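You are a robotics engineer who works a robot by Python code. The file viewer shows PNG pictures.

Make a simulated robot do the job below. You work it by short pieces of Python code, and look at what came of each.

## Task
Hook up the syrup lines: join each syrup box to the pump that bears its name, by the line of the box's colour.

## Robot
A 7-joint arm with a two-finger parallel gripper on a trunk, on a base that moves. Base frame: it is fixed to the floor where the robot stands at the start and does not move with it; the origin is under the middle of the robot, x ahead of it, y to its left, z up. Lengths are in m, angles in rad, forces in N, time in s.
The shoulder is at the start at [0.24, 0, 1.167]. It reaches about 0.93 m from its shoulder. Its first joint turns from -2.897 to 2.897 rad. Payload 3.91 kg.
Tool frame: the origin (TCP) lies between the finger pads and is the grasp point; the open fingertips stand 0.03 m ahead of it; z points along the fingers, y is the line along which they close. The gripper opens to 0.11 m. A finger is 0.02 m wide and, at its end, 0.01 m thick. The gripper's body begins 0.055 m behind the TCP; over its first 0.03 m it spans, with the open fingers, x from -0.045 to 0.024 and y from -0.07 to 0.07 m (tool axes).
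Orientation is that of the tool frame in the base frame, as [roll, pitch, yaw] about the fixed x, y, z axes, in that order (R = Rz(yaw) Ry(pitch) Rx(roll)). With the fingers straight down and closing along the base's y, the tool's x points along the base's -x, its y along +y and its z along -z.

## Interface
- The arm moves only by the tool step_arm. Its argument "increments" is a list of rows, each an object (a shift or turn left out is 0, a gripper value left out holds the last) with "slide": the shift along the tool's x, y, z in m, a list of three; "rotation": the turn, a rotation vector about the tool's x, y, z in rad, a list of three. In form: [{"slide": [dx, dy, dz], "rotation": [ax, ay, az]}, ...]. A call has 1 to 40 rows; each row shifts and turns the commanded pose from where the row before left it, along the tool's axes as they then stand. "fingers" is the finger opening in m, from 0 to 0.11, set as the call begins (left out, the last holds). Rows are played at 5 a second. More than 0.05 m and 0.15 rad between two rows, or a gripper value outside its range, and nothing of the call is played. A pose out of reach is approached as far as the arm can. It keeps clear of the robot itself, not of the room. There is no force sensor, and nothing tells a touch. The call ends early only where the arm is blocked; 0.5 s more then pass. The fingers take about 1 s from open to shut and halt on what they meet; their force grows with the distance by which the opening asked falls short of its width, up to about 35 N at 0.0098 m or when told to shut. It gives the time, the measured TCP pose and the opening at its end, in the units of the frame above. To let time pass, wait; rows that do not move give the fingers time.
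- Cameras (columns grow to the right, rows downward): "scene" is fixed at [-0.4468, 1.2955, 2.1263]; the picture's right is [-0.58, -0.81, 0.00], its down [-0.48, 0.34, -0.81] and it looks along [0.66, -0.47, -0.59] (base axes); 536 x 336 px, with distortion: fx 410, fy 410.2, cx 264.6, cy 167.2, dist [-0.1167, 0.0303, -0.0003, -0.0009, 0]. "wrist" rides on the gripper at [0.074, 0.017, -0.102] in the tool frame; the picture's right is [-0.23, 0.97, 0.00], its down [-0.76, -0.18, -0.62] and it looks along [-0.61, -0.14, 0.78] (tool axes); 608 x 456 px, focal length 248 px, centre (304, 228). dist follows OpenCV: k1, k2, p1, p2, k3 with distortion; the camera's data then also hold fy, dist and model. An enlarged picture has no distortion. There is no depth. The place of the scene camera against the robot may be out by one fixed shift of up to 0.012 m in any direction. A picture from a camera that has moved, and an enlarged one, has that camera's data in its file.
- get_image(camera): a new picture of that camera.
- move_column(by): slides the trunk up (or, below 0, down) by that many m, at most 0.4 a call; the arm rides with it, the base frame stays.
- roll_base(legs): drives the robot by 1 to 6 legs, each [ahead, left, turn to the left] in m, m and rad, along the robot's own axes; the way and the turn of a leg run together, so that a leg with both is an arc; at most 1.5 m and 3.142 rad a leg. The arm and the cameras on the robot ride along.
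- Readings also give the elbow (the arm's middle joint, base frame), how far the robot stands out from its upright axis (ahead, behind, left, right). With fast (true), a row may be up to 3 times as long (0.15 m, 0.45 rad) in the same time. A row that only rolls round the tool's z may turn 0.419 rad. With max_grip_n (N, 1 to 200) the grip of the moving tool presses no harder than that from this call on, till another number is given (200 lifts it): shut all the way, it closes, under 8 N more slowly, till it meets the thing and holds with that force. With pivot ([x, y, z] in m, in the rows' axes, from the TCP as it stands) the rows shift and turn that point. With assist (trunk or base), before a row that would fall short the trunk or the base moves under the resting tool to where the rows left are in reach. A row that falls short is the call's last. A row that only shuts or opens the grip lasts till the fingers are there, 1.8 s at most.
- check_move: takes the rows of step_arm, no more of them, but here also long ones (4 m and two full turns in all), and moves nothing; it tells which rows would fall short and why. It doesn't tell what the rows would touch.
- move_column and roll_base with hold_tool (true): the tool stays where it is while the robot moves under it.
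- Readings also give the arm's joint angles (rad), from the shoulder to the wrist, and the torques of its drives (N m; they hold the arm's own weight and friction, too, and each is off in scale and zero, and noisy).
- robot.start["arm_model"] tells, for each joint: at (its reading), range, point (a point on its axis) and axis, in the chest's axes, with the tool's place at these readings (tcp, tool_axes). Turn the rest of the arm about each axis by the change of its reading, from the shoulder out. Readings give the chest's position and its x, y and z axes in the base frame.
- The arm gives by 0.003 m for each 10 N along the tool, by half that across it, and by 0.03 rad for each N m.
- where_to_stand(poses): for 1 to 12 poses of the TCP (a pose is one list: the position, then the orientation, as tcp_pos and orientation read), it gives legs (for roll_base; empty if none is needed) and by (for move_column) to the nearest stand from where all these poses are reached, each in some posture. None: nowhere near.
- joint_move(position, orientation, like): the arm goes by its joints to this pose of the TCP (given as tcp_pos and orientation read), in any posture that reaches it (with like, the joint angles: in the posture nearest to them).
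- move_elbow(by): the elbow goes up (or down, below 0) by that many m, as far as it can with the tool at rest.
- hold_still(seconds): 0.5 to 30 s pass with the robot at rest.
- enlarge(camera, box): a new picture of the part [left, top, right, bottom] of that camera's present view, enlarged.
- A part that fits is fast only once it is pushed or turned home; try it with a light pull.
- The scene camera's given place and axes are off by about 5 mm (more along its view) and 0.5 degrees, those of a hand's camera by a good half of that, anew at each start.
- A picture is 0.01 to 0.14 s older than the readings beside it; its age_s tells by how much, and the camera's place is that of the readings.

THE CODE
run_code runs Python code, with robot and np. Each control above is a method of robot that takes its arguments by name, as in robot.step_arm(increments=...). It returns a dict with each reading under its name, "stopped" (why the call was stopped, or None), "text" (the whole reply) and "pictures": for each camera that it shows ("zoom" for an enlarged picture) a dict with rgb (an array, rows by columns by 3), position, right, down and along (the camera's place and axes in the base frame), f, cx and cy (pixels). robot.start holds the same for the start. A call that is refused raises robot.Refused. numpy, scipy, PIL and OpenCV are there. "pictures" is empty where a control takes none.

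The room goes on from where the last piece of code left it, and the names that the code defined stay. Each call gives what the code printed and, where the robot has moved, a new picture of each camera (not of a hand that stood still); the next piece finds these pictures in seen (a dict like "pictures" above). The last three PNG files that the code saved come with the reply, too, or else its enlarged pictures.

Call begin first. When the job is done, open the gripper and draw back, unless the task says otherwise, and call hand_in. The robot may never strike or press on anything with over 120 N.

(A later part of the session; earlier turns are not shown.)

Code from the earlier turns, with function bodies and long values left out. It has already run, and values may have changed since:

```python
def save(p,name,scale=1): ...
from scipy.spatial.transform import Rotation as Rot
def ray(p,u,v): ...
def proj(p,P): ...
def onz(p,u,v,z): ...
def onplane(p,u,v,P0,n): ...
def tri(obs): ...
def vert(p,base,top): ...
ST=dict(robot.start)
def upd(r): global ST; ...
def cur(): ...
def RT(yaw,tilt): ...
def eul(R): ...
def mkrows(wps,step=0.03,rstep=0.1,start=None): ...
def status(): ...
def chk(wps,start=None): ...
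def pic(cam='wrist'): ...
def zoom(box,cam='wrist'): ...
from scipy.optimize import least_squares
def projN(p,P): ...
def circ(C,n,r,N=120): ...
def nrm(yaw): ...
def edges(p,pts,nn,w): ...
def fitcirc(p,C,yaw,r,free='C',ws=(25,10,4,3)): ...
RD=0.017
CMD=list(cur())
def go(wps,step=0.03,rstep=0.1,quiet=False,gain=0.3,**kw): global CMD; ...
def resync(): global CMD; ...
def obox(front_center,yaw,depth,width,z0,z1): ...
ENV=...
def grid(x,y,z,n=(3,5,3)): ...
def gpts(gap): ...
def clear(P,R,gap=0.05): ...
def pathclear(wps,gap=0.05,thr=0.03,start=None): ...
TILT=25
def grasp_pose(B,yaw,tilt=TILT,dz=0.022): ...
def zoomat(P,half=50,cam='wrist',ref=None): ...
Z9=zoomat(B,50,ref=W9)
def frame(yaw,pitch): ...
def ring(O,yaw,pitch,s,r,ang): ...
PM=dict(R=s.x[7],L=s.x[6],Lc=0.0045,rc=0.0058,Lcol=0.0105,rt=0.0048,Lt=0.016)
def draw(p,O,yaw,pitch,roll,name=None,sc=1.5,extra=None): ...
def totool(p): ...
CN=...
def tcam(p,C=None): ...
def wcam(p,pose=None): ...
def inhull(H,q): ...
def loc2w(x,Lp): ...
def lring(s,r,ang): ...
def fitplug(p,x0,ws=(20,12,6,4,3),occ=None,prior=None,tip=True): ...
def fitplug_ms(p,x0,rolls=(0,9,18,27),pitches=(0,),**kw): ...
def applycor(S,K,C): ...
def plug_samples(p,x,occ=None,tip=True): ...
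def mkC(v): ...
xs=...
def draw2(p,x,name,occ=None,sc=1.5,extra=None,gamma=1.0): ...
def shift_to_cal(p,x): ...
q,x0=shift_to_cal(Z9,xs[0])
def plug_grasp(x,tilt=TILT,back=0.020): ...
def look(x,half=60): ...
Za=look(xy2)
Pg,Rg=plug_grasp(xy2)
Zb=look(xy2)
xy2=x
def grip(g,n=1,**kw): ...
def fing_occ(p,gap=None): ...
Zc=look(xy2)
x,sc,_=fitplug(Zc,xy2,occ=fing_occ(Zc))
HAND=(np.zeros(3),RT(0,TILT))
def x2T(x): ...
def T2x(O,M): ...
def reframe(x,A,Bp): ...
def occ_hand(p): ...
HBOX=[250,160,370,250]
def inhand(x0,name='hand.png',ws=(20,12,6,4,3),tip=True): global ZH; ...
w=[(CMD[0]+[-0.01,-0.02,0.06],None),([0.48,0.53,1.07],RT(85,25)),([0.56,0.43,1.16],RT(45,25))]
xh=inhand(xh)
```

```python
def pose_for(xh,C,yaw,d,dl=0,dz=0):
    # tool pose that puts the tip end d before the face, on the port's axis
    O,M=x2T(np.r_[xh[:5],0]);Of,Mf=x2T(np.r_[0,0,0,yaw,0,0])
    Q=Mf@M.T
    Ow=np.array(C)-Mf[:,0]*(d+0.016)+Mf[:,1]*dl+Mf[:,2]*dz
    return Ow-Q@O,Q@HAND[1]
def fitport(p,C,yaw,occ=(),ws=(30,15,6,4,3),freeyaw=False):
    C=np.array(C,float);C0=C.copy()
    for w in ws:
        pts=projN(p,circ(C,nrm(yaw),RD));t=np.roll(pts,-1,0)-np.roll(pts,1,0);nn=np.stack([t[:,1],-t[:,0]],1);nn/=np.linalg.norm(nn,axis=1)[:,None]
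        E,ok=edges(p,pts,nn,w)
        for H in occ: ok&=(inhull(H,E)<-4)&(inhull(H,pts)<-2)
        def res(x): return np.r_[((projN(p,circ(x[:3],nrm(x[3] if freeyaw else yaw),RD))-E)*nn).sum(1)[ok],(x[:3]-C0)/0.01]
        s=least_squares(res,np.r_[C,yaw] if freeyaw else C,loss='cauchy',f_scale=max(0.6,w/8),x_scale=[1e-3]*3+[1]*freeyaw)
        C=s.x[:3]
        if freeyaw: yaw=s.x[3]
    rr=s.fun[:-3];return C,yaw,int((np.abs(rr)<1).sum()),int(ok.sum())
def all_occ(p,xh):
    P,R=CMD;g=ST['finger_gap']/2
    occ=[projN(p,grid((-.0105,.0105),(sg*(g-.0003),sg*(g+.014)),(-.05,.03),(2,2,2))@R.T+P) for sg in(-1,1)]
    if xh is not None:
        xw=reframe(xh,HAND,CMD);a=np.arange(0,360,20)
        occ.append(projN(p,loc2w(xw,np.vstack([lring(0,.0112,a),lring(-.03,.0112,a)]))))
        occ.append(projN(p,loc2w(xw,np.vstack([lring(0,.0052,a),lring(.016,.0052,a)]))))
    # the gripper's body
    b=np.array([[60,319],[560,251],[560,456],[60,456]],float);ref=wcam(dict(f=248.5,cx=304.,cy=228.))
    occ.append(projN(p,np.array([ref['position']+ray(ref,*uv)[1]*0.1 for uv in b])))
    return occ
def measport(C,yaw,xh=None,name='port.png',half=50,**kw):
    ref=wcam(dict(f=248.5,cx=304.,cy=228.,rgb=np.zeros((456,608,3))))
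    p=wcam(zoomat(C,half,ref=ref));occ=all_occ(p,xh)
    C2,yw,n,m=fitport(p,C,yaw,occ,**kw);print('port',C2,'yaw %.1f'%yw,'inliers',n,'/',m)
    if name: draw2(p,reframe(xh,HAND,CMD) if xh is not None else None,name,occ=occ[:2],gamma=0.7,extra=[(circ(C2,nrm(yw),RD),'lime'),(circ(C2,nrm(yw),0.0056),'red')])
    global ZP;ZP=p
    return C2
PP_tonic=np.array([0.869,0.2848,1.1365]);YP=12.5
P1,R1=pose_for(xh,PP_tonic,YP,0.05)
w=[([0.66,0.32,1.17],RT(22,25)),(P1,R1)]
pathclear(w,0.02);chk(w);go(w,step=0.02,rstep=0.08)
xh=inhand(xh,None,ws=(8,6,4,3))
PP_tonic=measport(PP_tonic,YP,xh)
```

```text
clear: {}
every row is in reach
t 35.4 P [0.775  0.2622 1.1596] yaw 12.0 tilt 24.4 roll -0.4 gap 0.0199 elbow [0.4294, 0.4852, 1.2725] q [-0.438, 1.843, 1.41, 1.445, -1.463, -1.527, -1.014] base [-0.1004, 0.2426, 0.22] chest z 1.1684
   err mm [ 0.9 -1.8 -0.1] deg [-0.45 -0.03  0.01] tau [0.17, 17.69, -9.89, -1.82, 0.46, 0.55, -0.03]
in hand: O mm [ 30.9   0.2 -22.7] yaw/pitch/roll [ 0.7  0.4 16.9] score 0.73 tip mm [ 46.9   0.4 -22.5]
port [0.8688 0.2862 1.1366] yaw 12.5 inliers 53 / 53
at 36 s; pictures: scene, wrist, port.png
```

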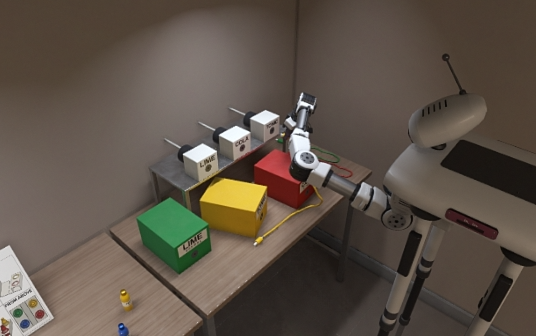

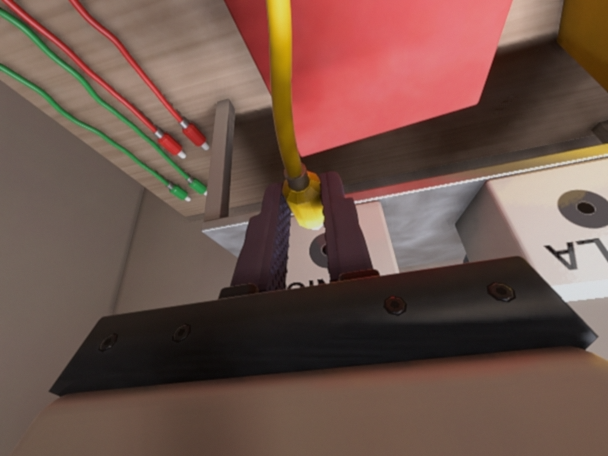

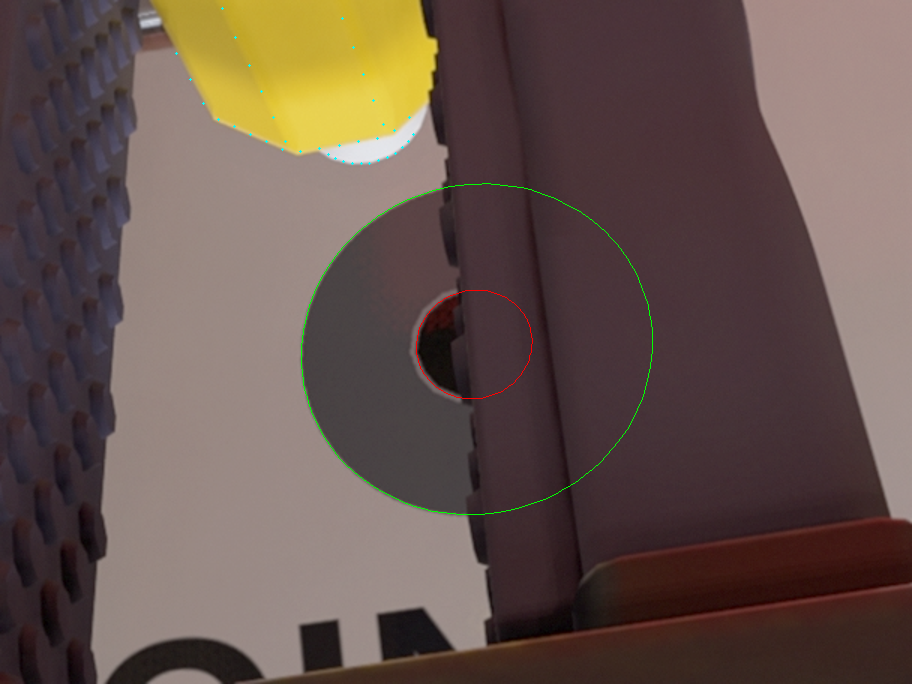

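```python
def rel(xh,C,yaw):
    xw=reframe(xh,HAND,CMD);t=loc2w(xw,np.array([.016,0,0]));a,l,u=frame(yaw,0);d=t-C
    print('tip rel. port mm: along %.1f left %.1f up %.1f | yaw err %.1f pitch %.1f'%(d@a*1e3,d@l*1e3,d@u*1e3,xw[3]-yaw,xw[4]));return d@a,d@l,d@u
for d in (0.02,0.006):
    go([pose_for(xh,PP_tonic,YP,d)],step=0.008,gain=0)
    xh=inhand(xh,None,ws=(8,6,4,3))
    PP_tonic=measport(PP_tonic,YP,xh,name=f'port{int(d*1000)}.png',ws=(15,6,4,3));rel(xh,PP_tonic,YP)
Zs=zoom([240,100,330,156],'scene');save(Zs,'sc.png',1.5)
```

```text
t 36.7 P [0.8051 0.2726 1.1599] yaw 12.0 tilt 24.7 roll -0.2 gap 0.0199 elbow [0.4374, 0.4679, 1.2687] q [-0.389, 1.841, 1.438, 1.312, -1.456, -1.503, -0.927] base [-0.1004, 0.2426, 0.22] chest z 1.1686
   err mm [1.5 0.7 0.4] deg [-0.15 -0.15  0.21] tau [-0.34, 18.93, -9.29, -1.19, 0.42, 0.56, -0.1]
in hand: O mm [ 30.8   0.2 -22.6] yaw/pitch/roll [ 0.7  0.4 17. ] score 0.65 tip mm [ 46.8   0.4 -22.5]
port [0.8682 0.2831 1.1372] yaw 12.5 inliers 49 / 49
tip rel. port mm: along -18.8 left 2.9 up -0.4 | yaw err -0.0 pitch 0.0
t 37.5 P [0.8179 0.2733 1.1596] yaw 11.9 tilt 24.6 roll -0.2 gap 0.0199 elbow [0.4456, 0.4584, 1.265] q [-0.354, 1.836, 1.443, 1.241, -1.449, -1.503, -0.89] base [-0.1004, 0.2426, 0.22] chest z 1.1686
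   err mm [ 1.2  1.5 -0.4] deg [-0.16 -0.11  0.15] tau [-0.38, 19.09, -9.22, -1.21, 0.44, 0.59, -0.1]
in hand: O mm [ 31.3   0.1 -22.8] yaw/pitch/roll [ 0.7  0.6 16.9] score 0.61 tip mm [ 47.3   0.3 -22.6]
port [0.8685 0.2832 1.1371] yaw 12.5 inliers 41 / 41
tip rel. port mm: along -6.0 left -0.2 up -0.2 | yaw err -0.0 pitch 0.2
at 38 s; pictures: scene, wrist, port20.png, port6.png, sc.png
```

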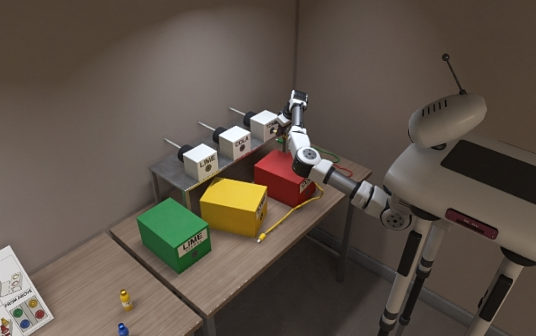

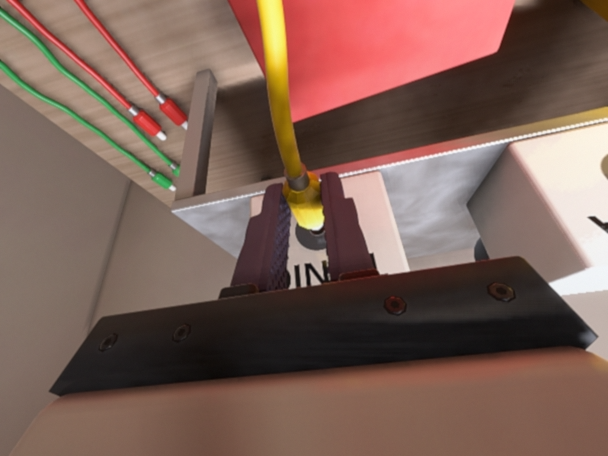

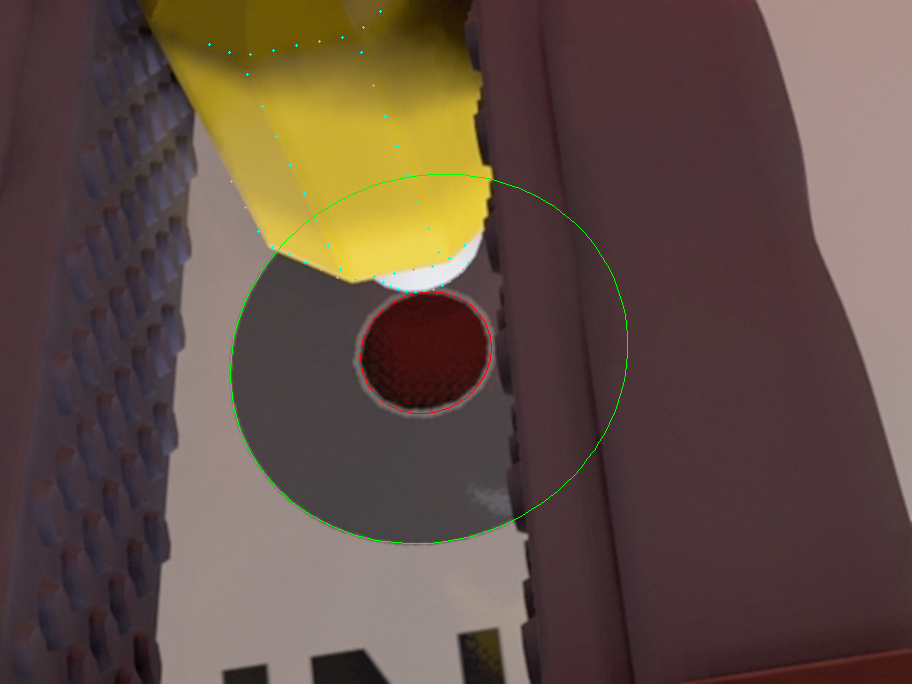

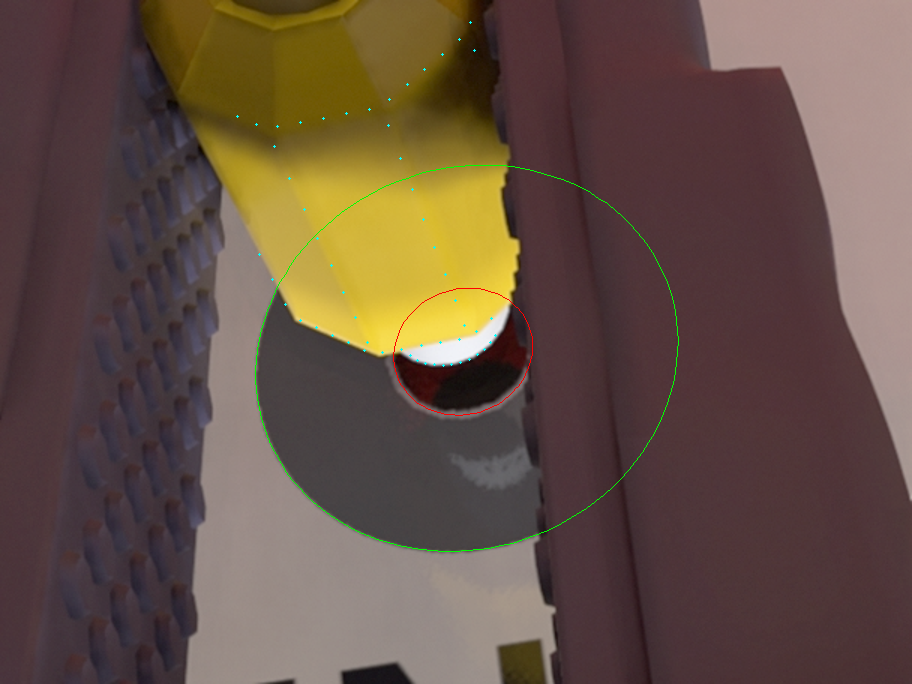

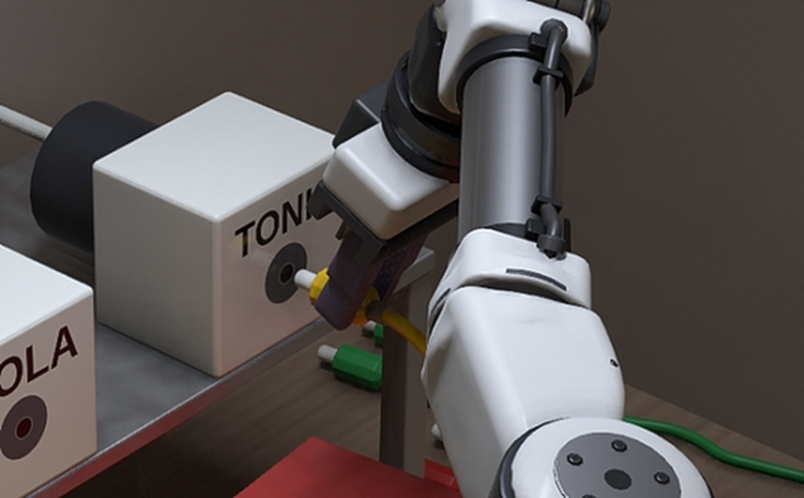

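```python
AM=robot.start['arm_model']
def fk(q):
    T=np.eye(4);pts=[];axs=[]
    for i in range(7):
        p=np.array(AM['point'][i]);a=np.array(AM['axis'][i]);a=a/np.linalg.norm(a)
        pts.append(T[:3,:3]@p+T[:3,3]);axs.append(T[:3,:3]@a)
        Ri=Rot.from_rotvec(a*(q[i]-AM['at'][i])).as_matrix();Ti=np.eye(4);Ti[:3,:3]=Ri;Ti[:3,3]=p-Ri@p;T=T@Ti
    A=np.array(ST['chest axes']).T;c=np.array(ST['chest position'])
    return np.array(pts)@A.T+c,np.array(axs)@A.T,A@(T[:3,:3]@np.array(AM['tcp'])+T[:3,3])+c
def force(tau0):
    pts,axs,_=fk(ST['joint angles']);Pp=reframe(xh,HAND,CMD)[:3]
    J=np.cross(axs,Pp-pts);dt=np.array(ST['joint torques'])-tau0;Wt=np.array([1,1,1,1,3,3,3.])
    return np.linalg.lstsq(J*Wt[:,None],dt*Wt,rcond=None)[0]
def push(C,yaw,d,tau0,name=None,step=0.003,dl=0,dz=0,tip=False):
    global xh
    go([pose_for(xh0,C,yaw,d,dl,dz)],step=step,gain=0,quiet=True)
    F=force(tau0);a,l,u=frame(yaw,0);e=cur()[0]-CMD[0]
    print('cmd depth %.1f | F along %.1f left %.1f up %.1f | pose err along %.1f left %.1f up %.1f | gap %.4f'%(-d*1e3,F@a,F@l,F@u,e@a*1e3,e@l*1e3,e@u*1e3,ST['finger_gap']))
    xh=inhand(xh,None,ws=(12,8,6,4,3),tip=tip)
    C2=measport(C,yaw,xh,name=name,ws=(25,15,6,4,3));return rel(xh,C2,yaw)
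xh0=xh.copy();tau0=np.array(ST['joint torques'])
push(PP_tonic,YP,-0.001,tau0,'p1.png')
push(PP_tonic,YP,-0.006,tau0,'p2.png')
Zs=zoom([240,100,330,156],'scene');save(Zs,'sc.png',1.5)
```

```text
cmd depth 1.0 | F along -0.9 left -0.3 up 0.8 | pose err along 0.5 left 1.3 up 1.1 | gap 0.0199
in hand: O mm [ 31.2   0.2 -22.7] yaw/pitch/roll [ 0.8  0.7 16.7] score 0.59 tip mm [ 47.2   0.4 -22.5]
port [0.8687 0.283  1.1364] yaw 12.5 inliers 30 / 30
tip rel. port mm: along 0.9 left 0.3 up 0.9 | yaw err 0.0 pitch 0.1
cmd depth 6.0 | F along 5.2 left -1.4 up 0.7 | pose err along -1.6 left 0.7 up 0.8 | gap 0.0199
in hand: O mm [ 31.3   0.1 -22.8] yaw/pitch/roll [ 0.7  0.7 17.2] score 0.62 tip mm [ 47.3   0.3 -22.6]
port [0.8712 0.2831 1.1366] yaw 12.5 inliers 28 / 28
tip rel. port mm: along 3.5 left 0.6 up 0.6 | yaw err -0.0 pitch 0.1
at 39 s; pictures: scene, wrist, p1.png, p2.png, sc.png
```

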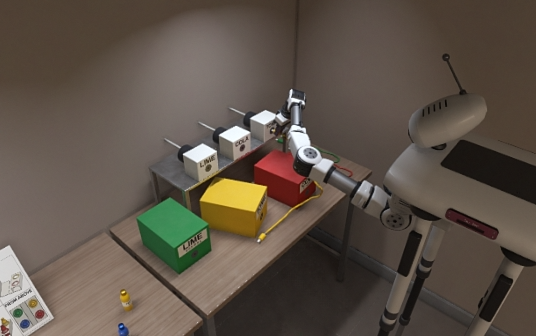

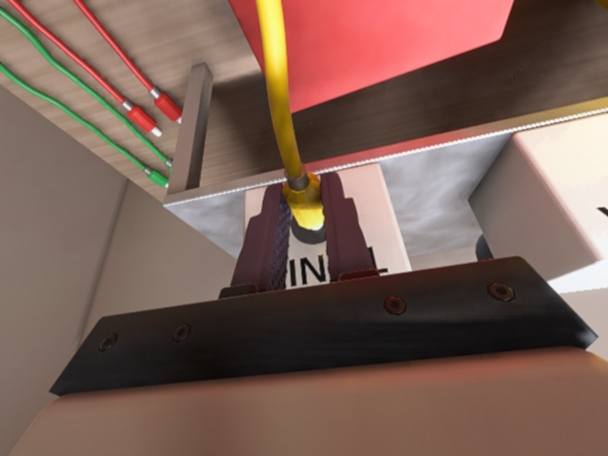

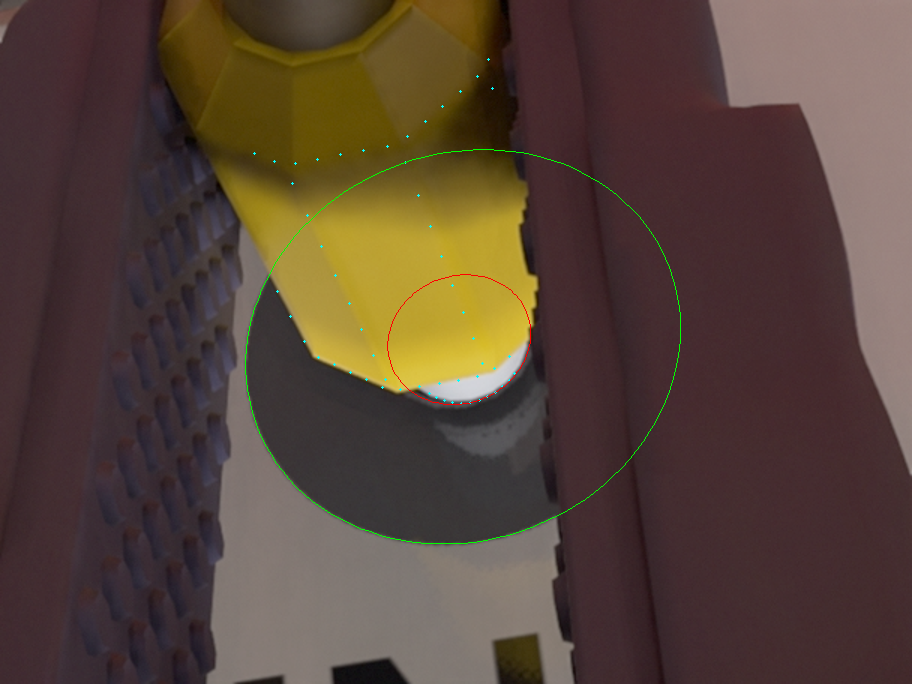

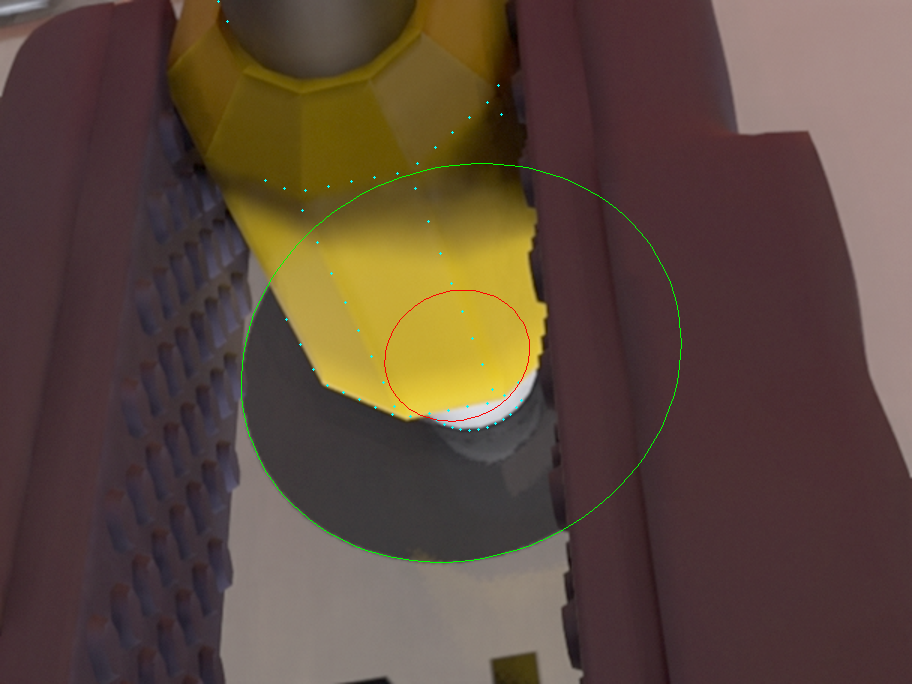

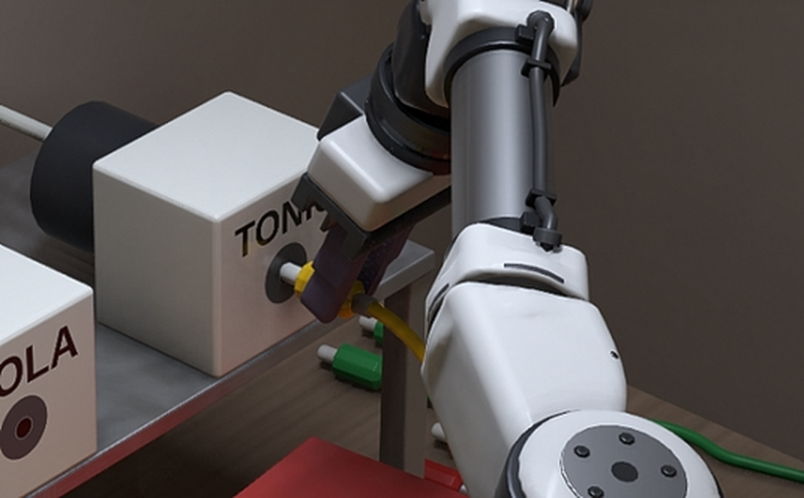

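```python
go([(CMD[0]-nrm(YP)*0.006,None)],step=0.003,gain=0,quiet=True)
SC=0.98
for k in PM: PM[k]*=SC
camH=HAND[1]@CN['position']
xh=xh0.copy();xh[:3]=camH+(xh[:3]-camH)*SC
xh=inhand(xh,None,ws=(6,4,3))
xh0=xh.copy()
PP_tonic=measport(PP_tonic,YP,xh,name='p0.png',ws=(15,6,4,3));rel(xh,PP_tonic,YP)
go([pose_for(xh0,PP_tonic,YP,0.002)],step=0.003,gain=0)
C2=measport(PP_tonic,YP,xh,name='p1.png',ws=(15,6,4,3));rel(xh,C2,YP)
Zs=zoom([240,100,330,156],'scene');save(Zs,'sc.png',1.5)
```

```text
in hand: O mm [ 28.5   0.4 -21.2] yaw/pitch/roll [ 0.6  0.5 17. ] score 0.61 tip mm [ 44.5   0.6 -21. ]
port [0.8673 0.2834 1.136 ] yaw 12.5 inliers 31 / 31
tip rel. port mm: along -1.6 left -0.2 up 2.8 | yaw err -0.1 pitch -0.1
t 40.9 P [0.8233 0.2749 1.159 ] yaw 11.9 tilt 24.8 roll -0.0 gap 0.0199 elbow [0.4445, 0.4532, 1.2646] q [-0.342, 1.826, 1.442, 1.216, -1.438, -1.501, -0.874] base [-0.1004, 0.2426, 0.22] chest z 1.1686
   err mm [1.2 1.6 1.6] deg [ 0.04 -0.29  0.03] tau [0.38, 18.79, -8.88, -1.81, 0.43, 0.56, 0.02]
port [0.8687 0.2831 1.1359] yaw 12.5 inliers 36 / 36
tip rel. port mm: along -3.3 left 0.6 up 0.1 | yaw err -0.0 pitch 0.0
at 41 s; pictures: scene, wrist, p0.png, p1.png, sc.png
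```

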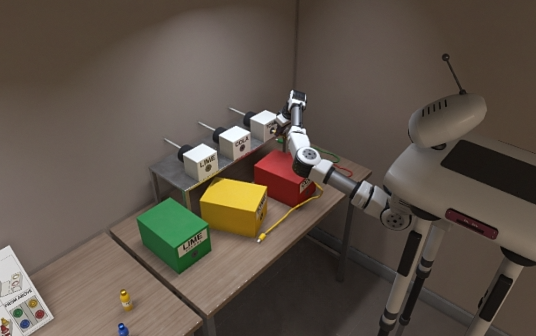

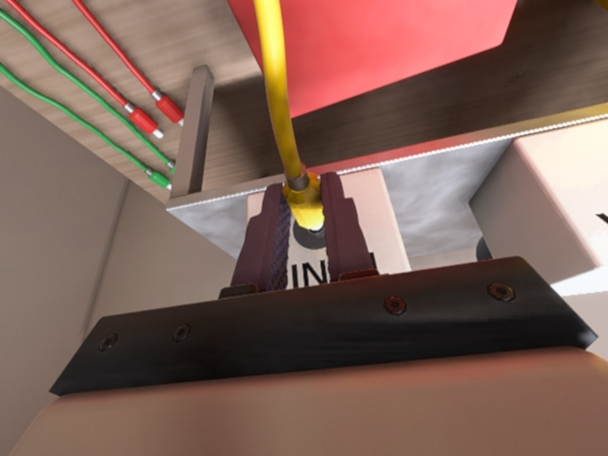

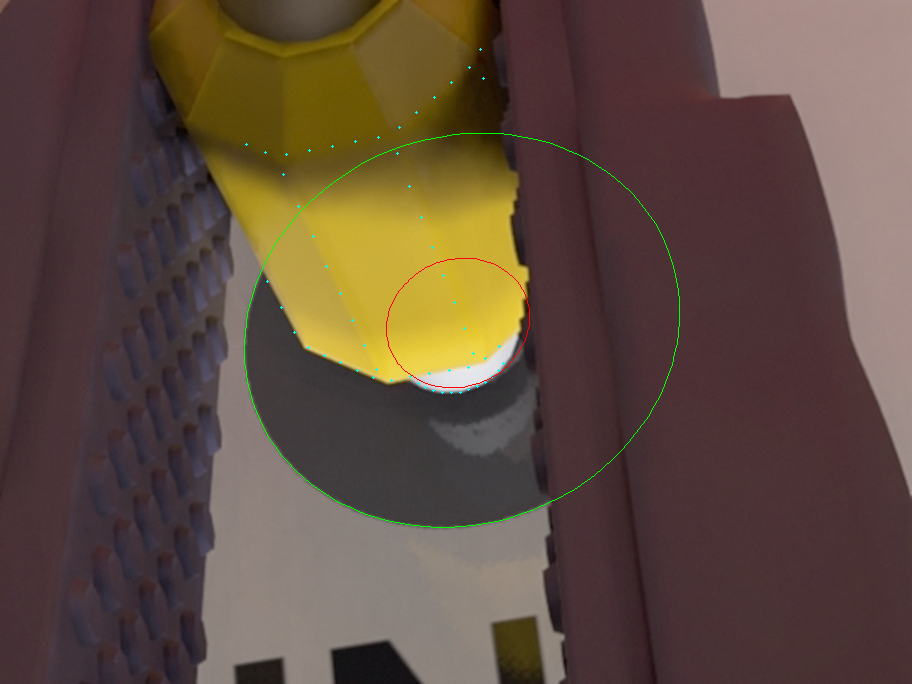

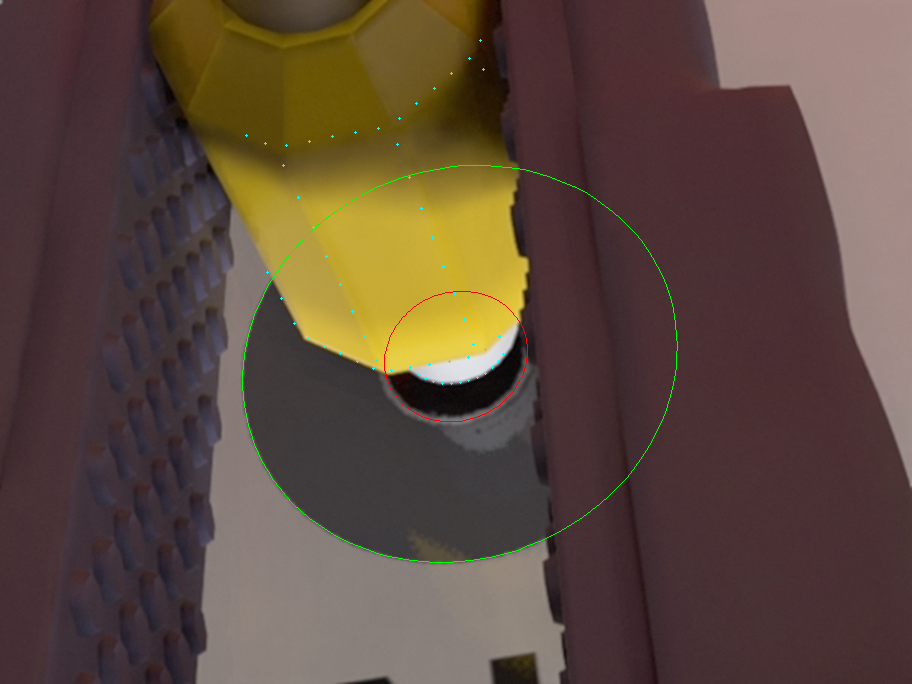

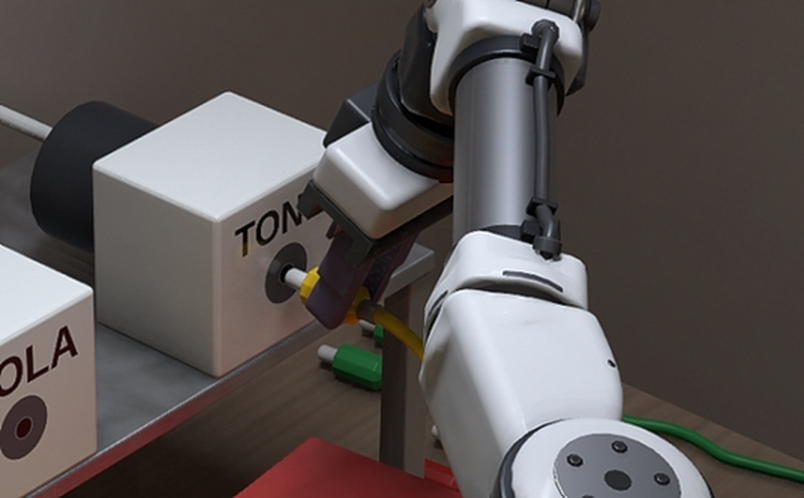

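```python
PP_tonic=C2;tau0=np.array(ST['joint torques'])
push(PP_tonic,YP,-0.001,tau0,'p1.png',tip=True)
push(PP_tonic,YP,-0.006,tau0,'p2.png')
Zs=zoom([240,100,330,156],'scene');save(Zs,'sc.png',1.5)
```

```text
cmd depth 1.0 | F along -0.4 left 0.3 up 0.7 | pose err along 1.2 left 1.6 up 1.7 | gap 0.0199
in hand: O mm [ 28.4   0.4 -21.1] yaw/pitch/roll [ 0.5  0.6 18.8] score 0.61 tip mm [ 44.4   0.5 -21. ]
port [0.8693 0.2836 1.1364] yaw 12.5 inliers 34 / 34
tip rel. port mm: along 0.2 left -0.4 up -0.5 | yaw err -0.1 pitch 0.0
cmd depth 6.0 | F along 1.8 left -0.4 up -0.5 | pose err along -1.7 left 1.6 up 1.7 | gap 0.0199
in hand: O mm [ 28.3   0.5 -20.9] yaw/pitch/roll [ 0.8  0.7 17.1] score 0.63 tip mm [ 44.3   0.8 -20.7]
port [0.8706 0.2836 1.1355] yaw 12.5 inliers 28 / 28
tip rel. port mm: along 3.8 left 0.1 up 0.7 | yaw err 0.1 pitch 0.2
at 42 s; pictures: scene, wrist, p1.png, p2.png, sc.png
```

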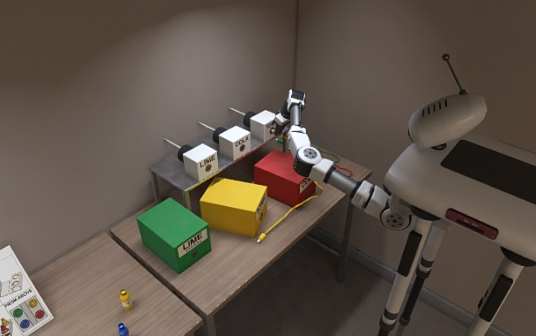

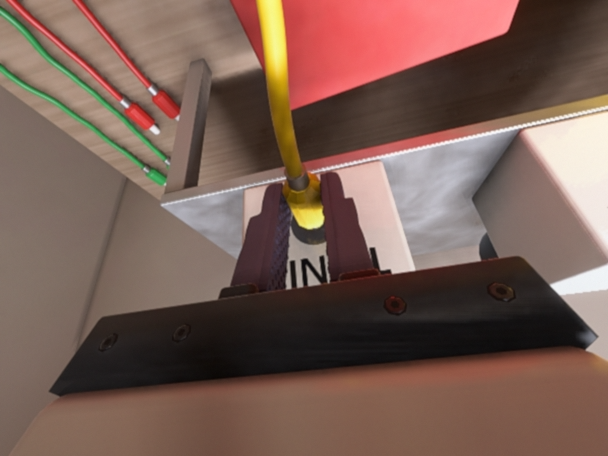

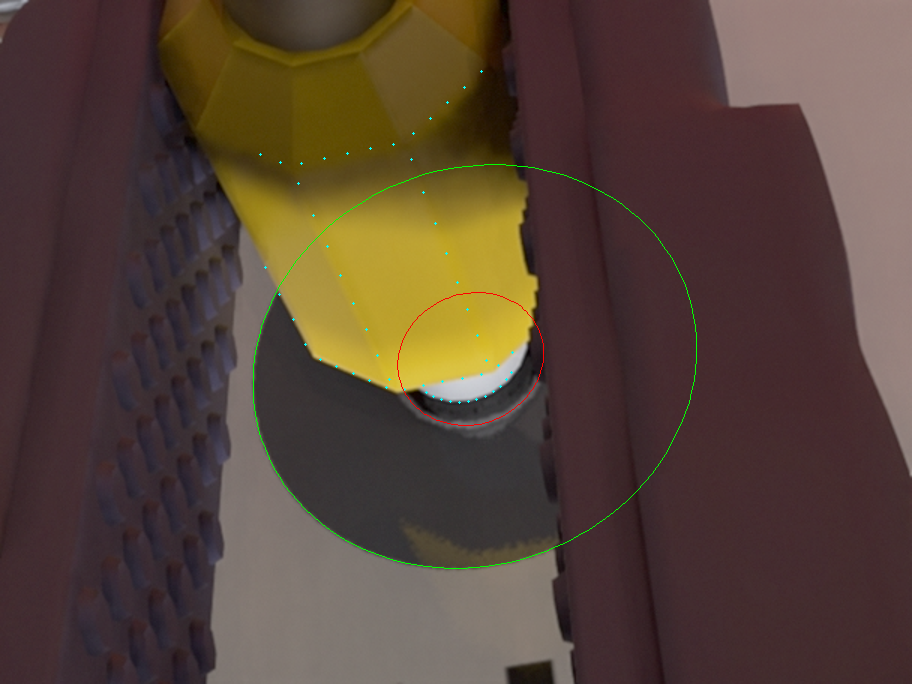

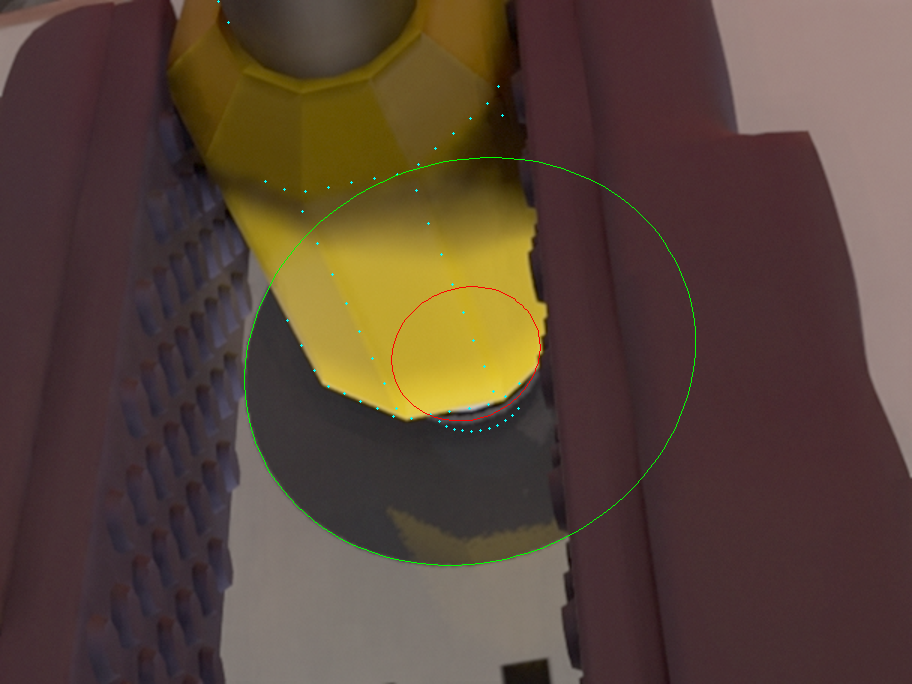

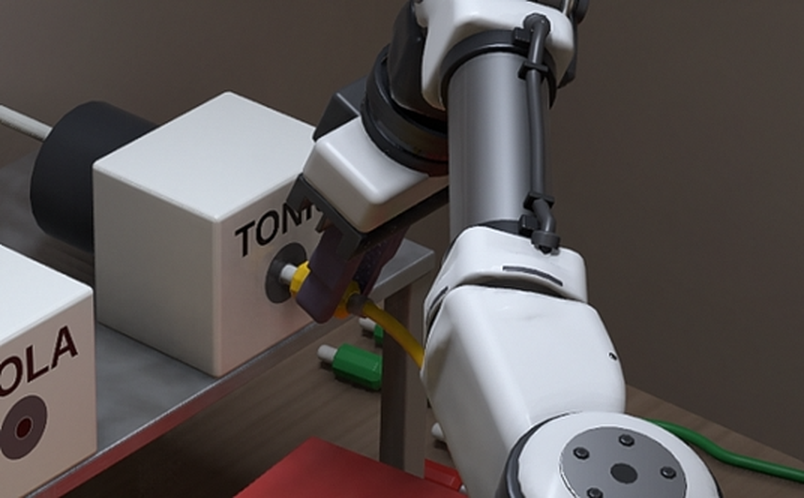

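```python
for d in (0.011,0.015,0.018):
    push(PP_tonic,YP,-d,tau0,'p2.png')
Zs=zoom([240,100,330,156],'scene');save(Zs,'sc.png',1.5)
```

```text
cmd depth 11.0 | F along 2.3 left -0.3 up -0.5 | pose err along -0.8 left 1.4 up 1.8 | gap 0.0199
in hand: O mm [ 28.4   0.5 -21. ] yaw/pitch/roll [ 0.7  0.7 16.9] score 0.62 tip mm [ 44.4   0.7 -20.8]
port [0.8715 0.2837 1.1354] yaw 12.5 inliers 25 / 25
tip rel. port mm: along 8.1 left 0.0 up 0.7 | yaw err 0.0 pitch 0.1
cmd depth 15.0 | F along 7.4 left -1.2 up 0.1 | pose err along -4.2 left 1.0 up 1.6 | gap 0.0199
in hand: O mm [ 28.6   0.5 -21.1] yaw/pitch/roll [ 0.7  0.8 18.7] score 0.59 tip mm [ 44.6   0.7 -20.9]
port [0.874  0.2843 1.1352] yaw 12.5 inliers 25 / 25
tip rel. port mm: along 9.7 left 0.1 up 0.9 | yaw err 0.1 pitch 0.3
cmd depth 18.0 | F along 13.3 left -3.3 up 2.0 | pose err along -4.9 left 1.0 up 3.0 | gap 0.0199
in hand: O mm [ 28.5   0.5 -21. ] yaw/pitch/roll [ 0.7  0.7 18.3] score 0.58 tip mm [ 44.5   0.7 -20.8]
port [0.8749 0.2846 1.1352] yaw 12.5 inliers 24 / 24
tip rel. port mm: along 11.6 left -0.0 up 0.9 | yaw err 0.0 pitch 0.2
at 44 s; pictures: scene, wrist, p2.png, sc.png
```

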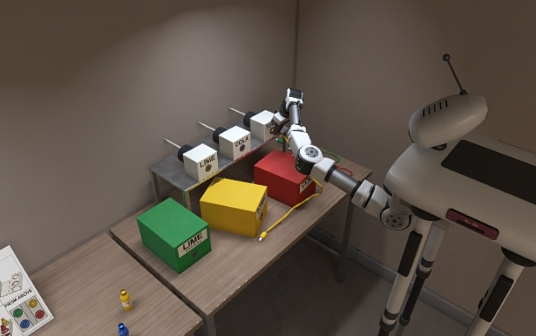

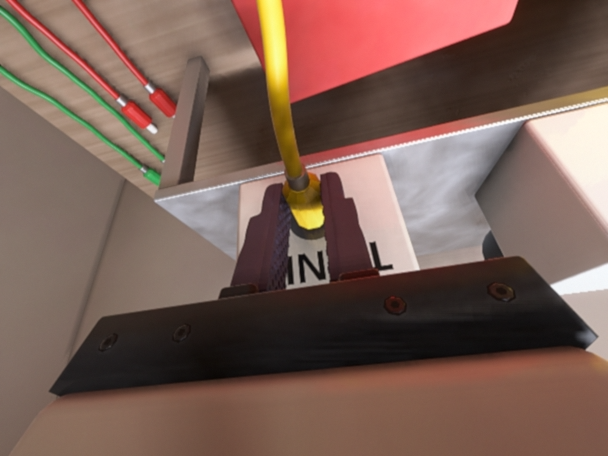

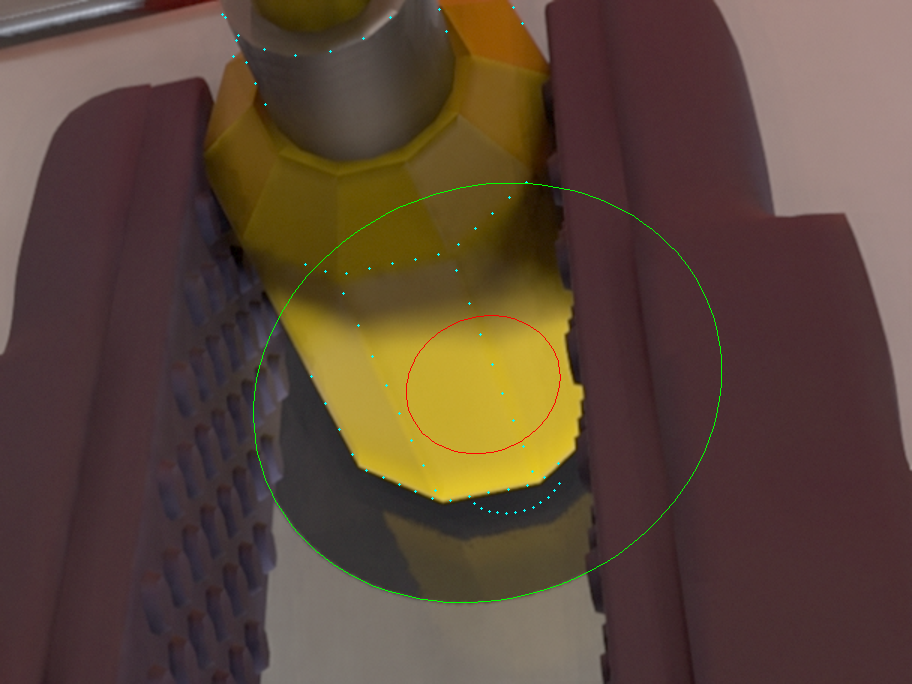

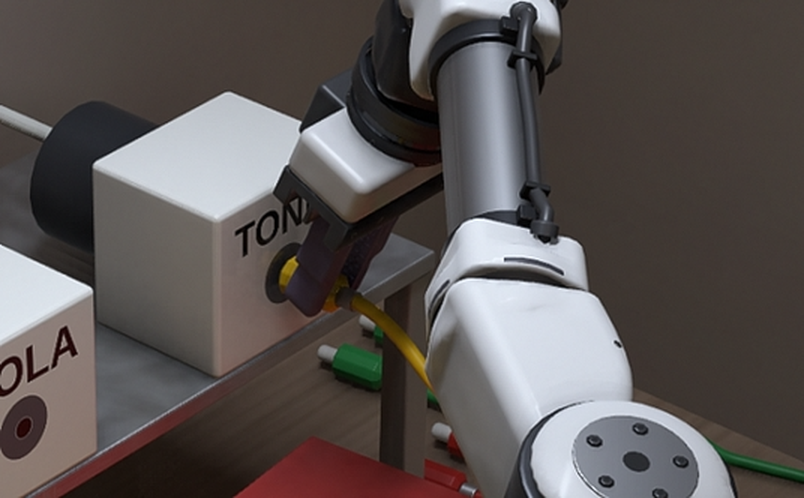

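```python
for i,d in enumerate((0.021,0.024)):
    push(PP_tonic,YP,-d,tau0,f'p{i}.png')
Zs=zoom([240,100,330,156],'scene');save(Zs,'sc.png',1.5)
```

```text
cmd depth 21.0 | F along 11.4 left -2.6 up 1.0 | pose err along -4.1 left 1.8 up 2.2 | gap 0.0199
in hand: O mm [ 28.5   0.5 -21.1] yaw/pitch/roll [ 0.7  0.8 16.9] score 0.62 tip mm [ 44.5   0.7 -20.9]
port [0.8759 0.2845 1.1347] yaw 12.5 inliers 23 / 23
tip rel. port mm: along 13.7 left 0.2 up 1.4 | yaw err 0.1 pitch 0.2
cmd depth 24.0 | F along 17.4 left -3.1 up 2.8 | pose err along -6.0 left 0.7 up 2.5 | gap 0.0199
in hand: O mm [ 28.5   0.5 -21.1] yaw/pitch/roll [ 0.7  0.7 16.8] score 0.62 tip mm [ 44.5   0.7 -20.9]
port [0.8757 0.2849 1.1358] yaw 12.5 inliers 22 / 22
tip rel. port mm: along 16.8 left -0.2 up 0.2 | yaw err 0.1 pitch 0.2
at 45 s; pictures: scene, wrist, p0.png, p1.png, sc.png
```

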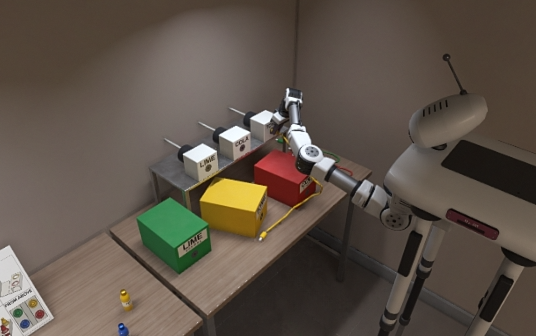

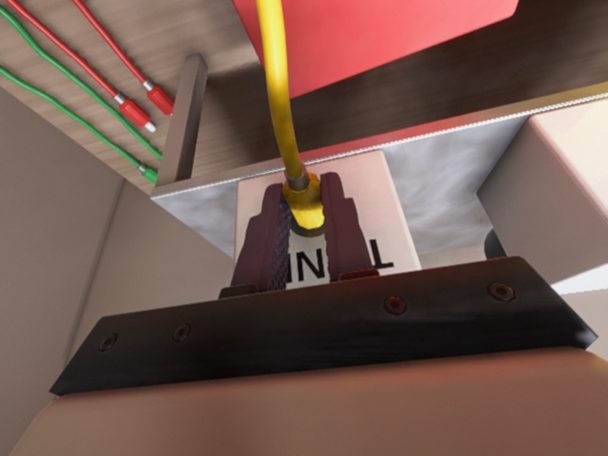

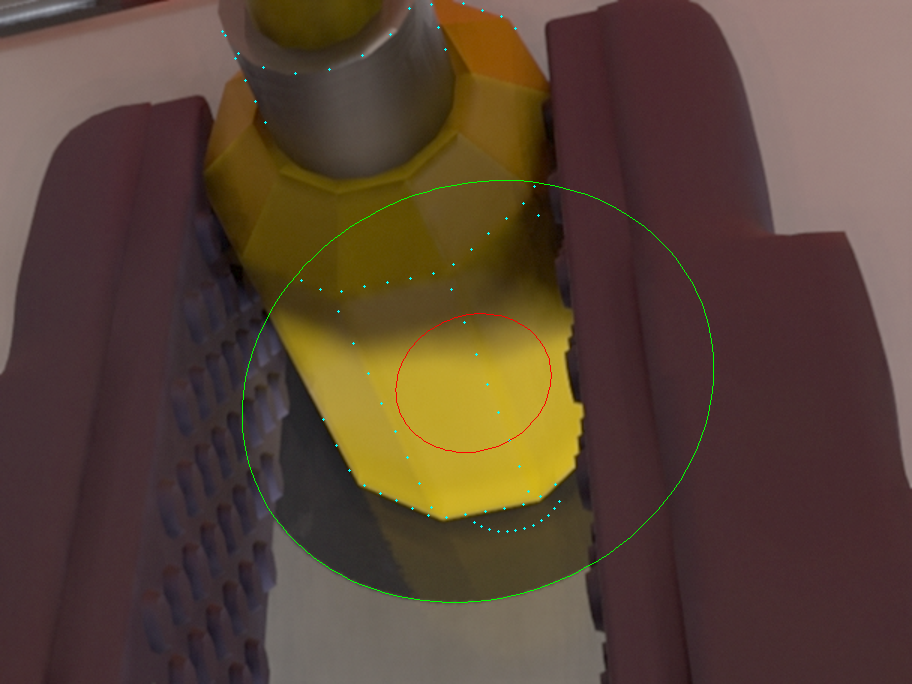

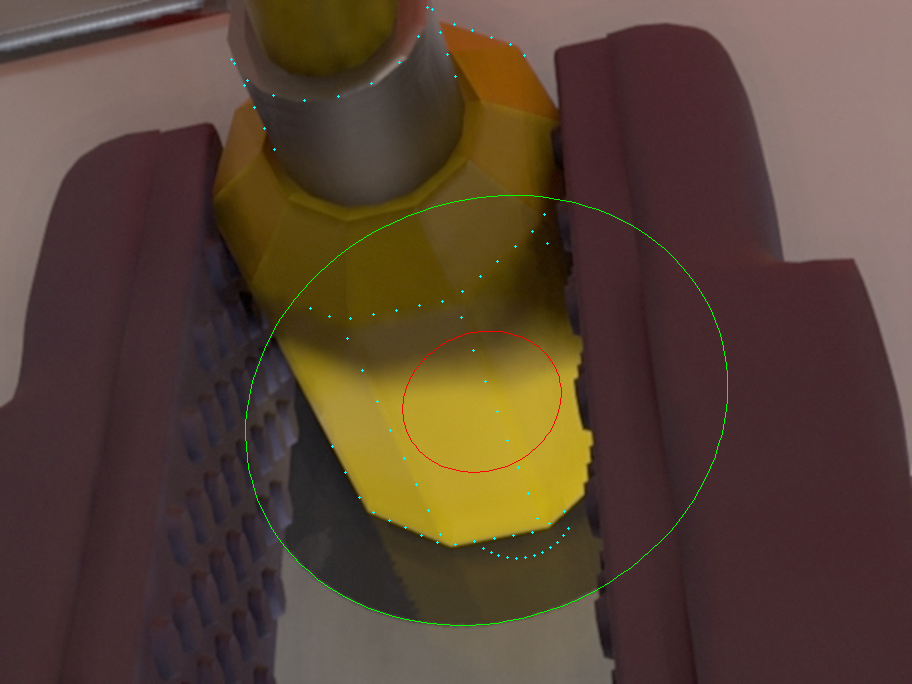

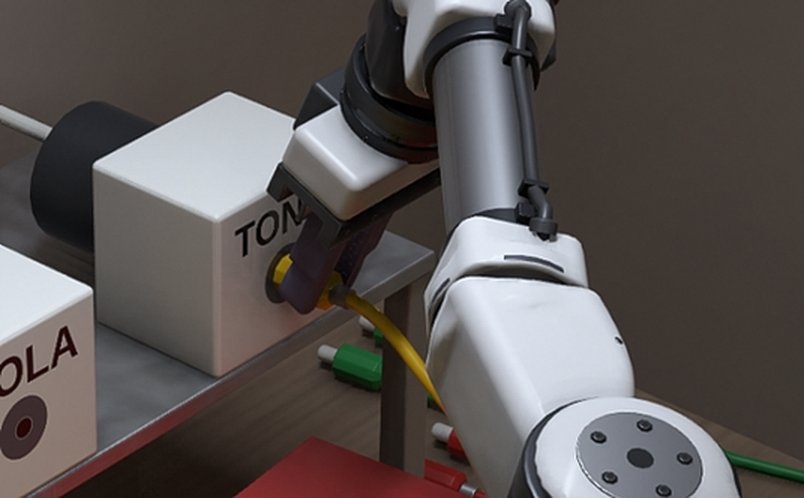

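```python
for i,d in enumerate((0.017,0.0135)):
    push(PP_tonic,YP,-d,tau0,f'p{i}.png')
```

```text
cmd depth 17.0 | F along 1.8 left -1.1 up -0.8 | pose err along 1.0 left 1.0 up 1.7 | gap 0.0199
in hand: O mm [ 28.6   0.5 -21.1] yaw/pitch/roll [ 0.7  0.8 16.8] score 0.61 tip mm [ 44.6   0.7 -20.9]
port [0.8708 0.2835 1.1352] yaw 12.5 inliers 23 / 23
tip rel. port mm: along 14.9 left 0.1 up 0.9 | yaw err 0.1 pitch 0.3
cmd depth 13.5 | F along -10.6 left -0.1 up -0.8 | pose err along 4.1 left 1.2 up 1.3 | gap 0.0199
in hand: O mm [ 28.5   0.5 -21.1] yaw/pitch/roll [ 0.8  0.8 16.8] score 0.62 tip mm [ 44.5   0.7 -20.8]
port [0.8676 0.2828 1.1353] yaw 12.5 inliers 23 / 23
tip rel. port mm: along 14.7 left 0.1 up 0.8 | yaw err 0.1 pitch 0.2
at 47 s; pictures: scene, wrist, p0.png, p1.png
```

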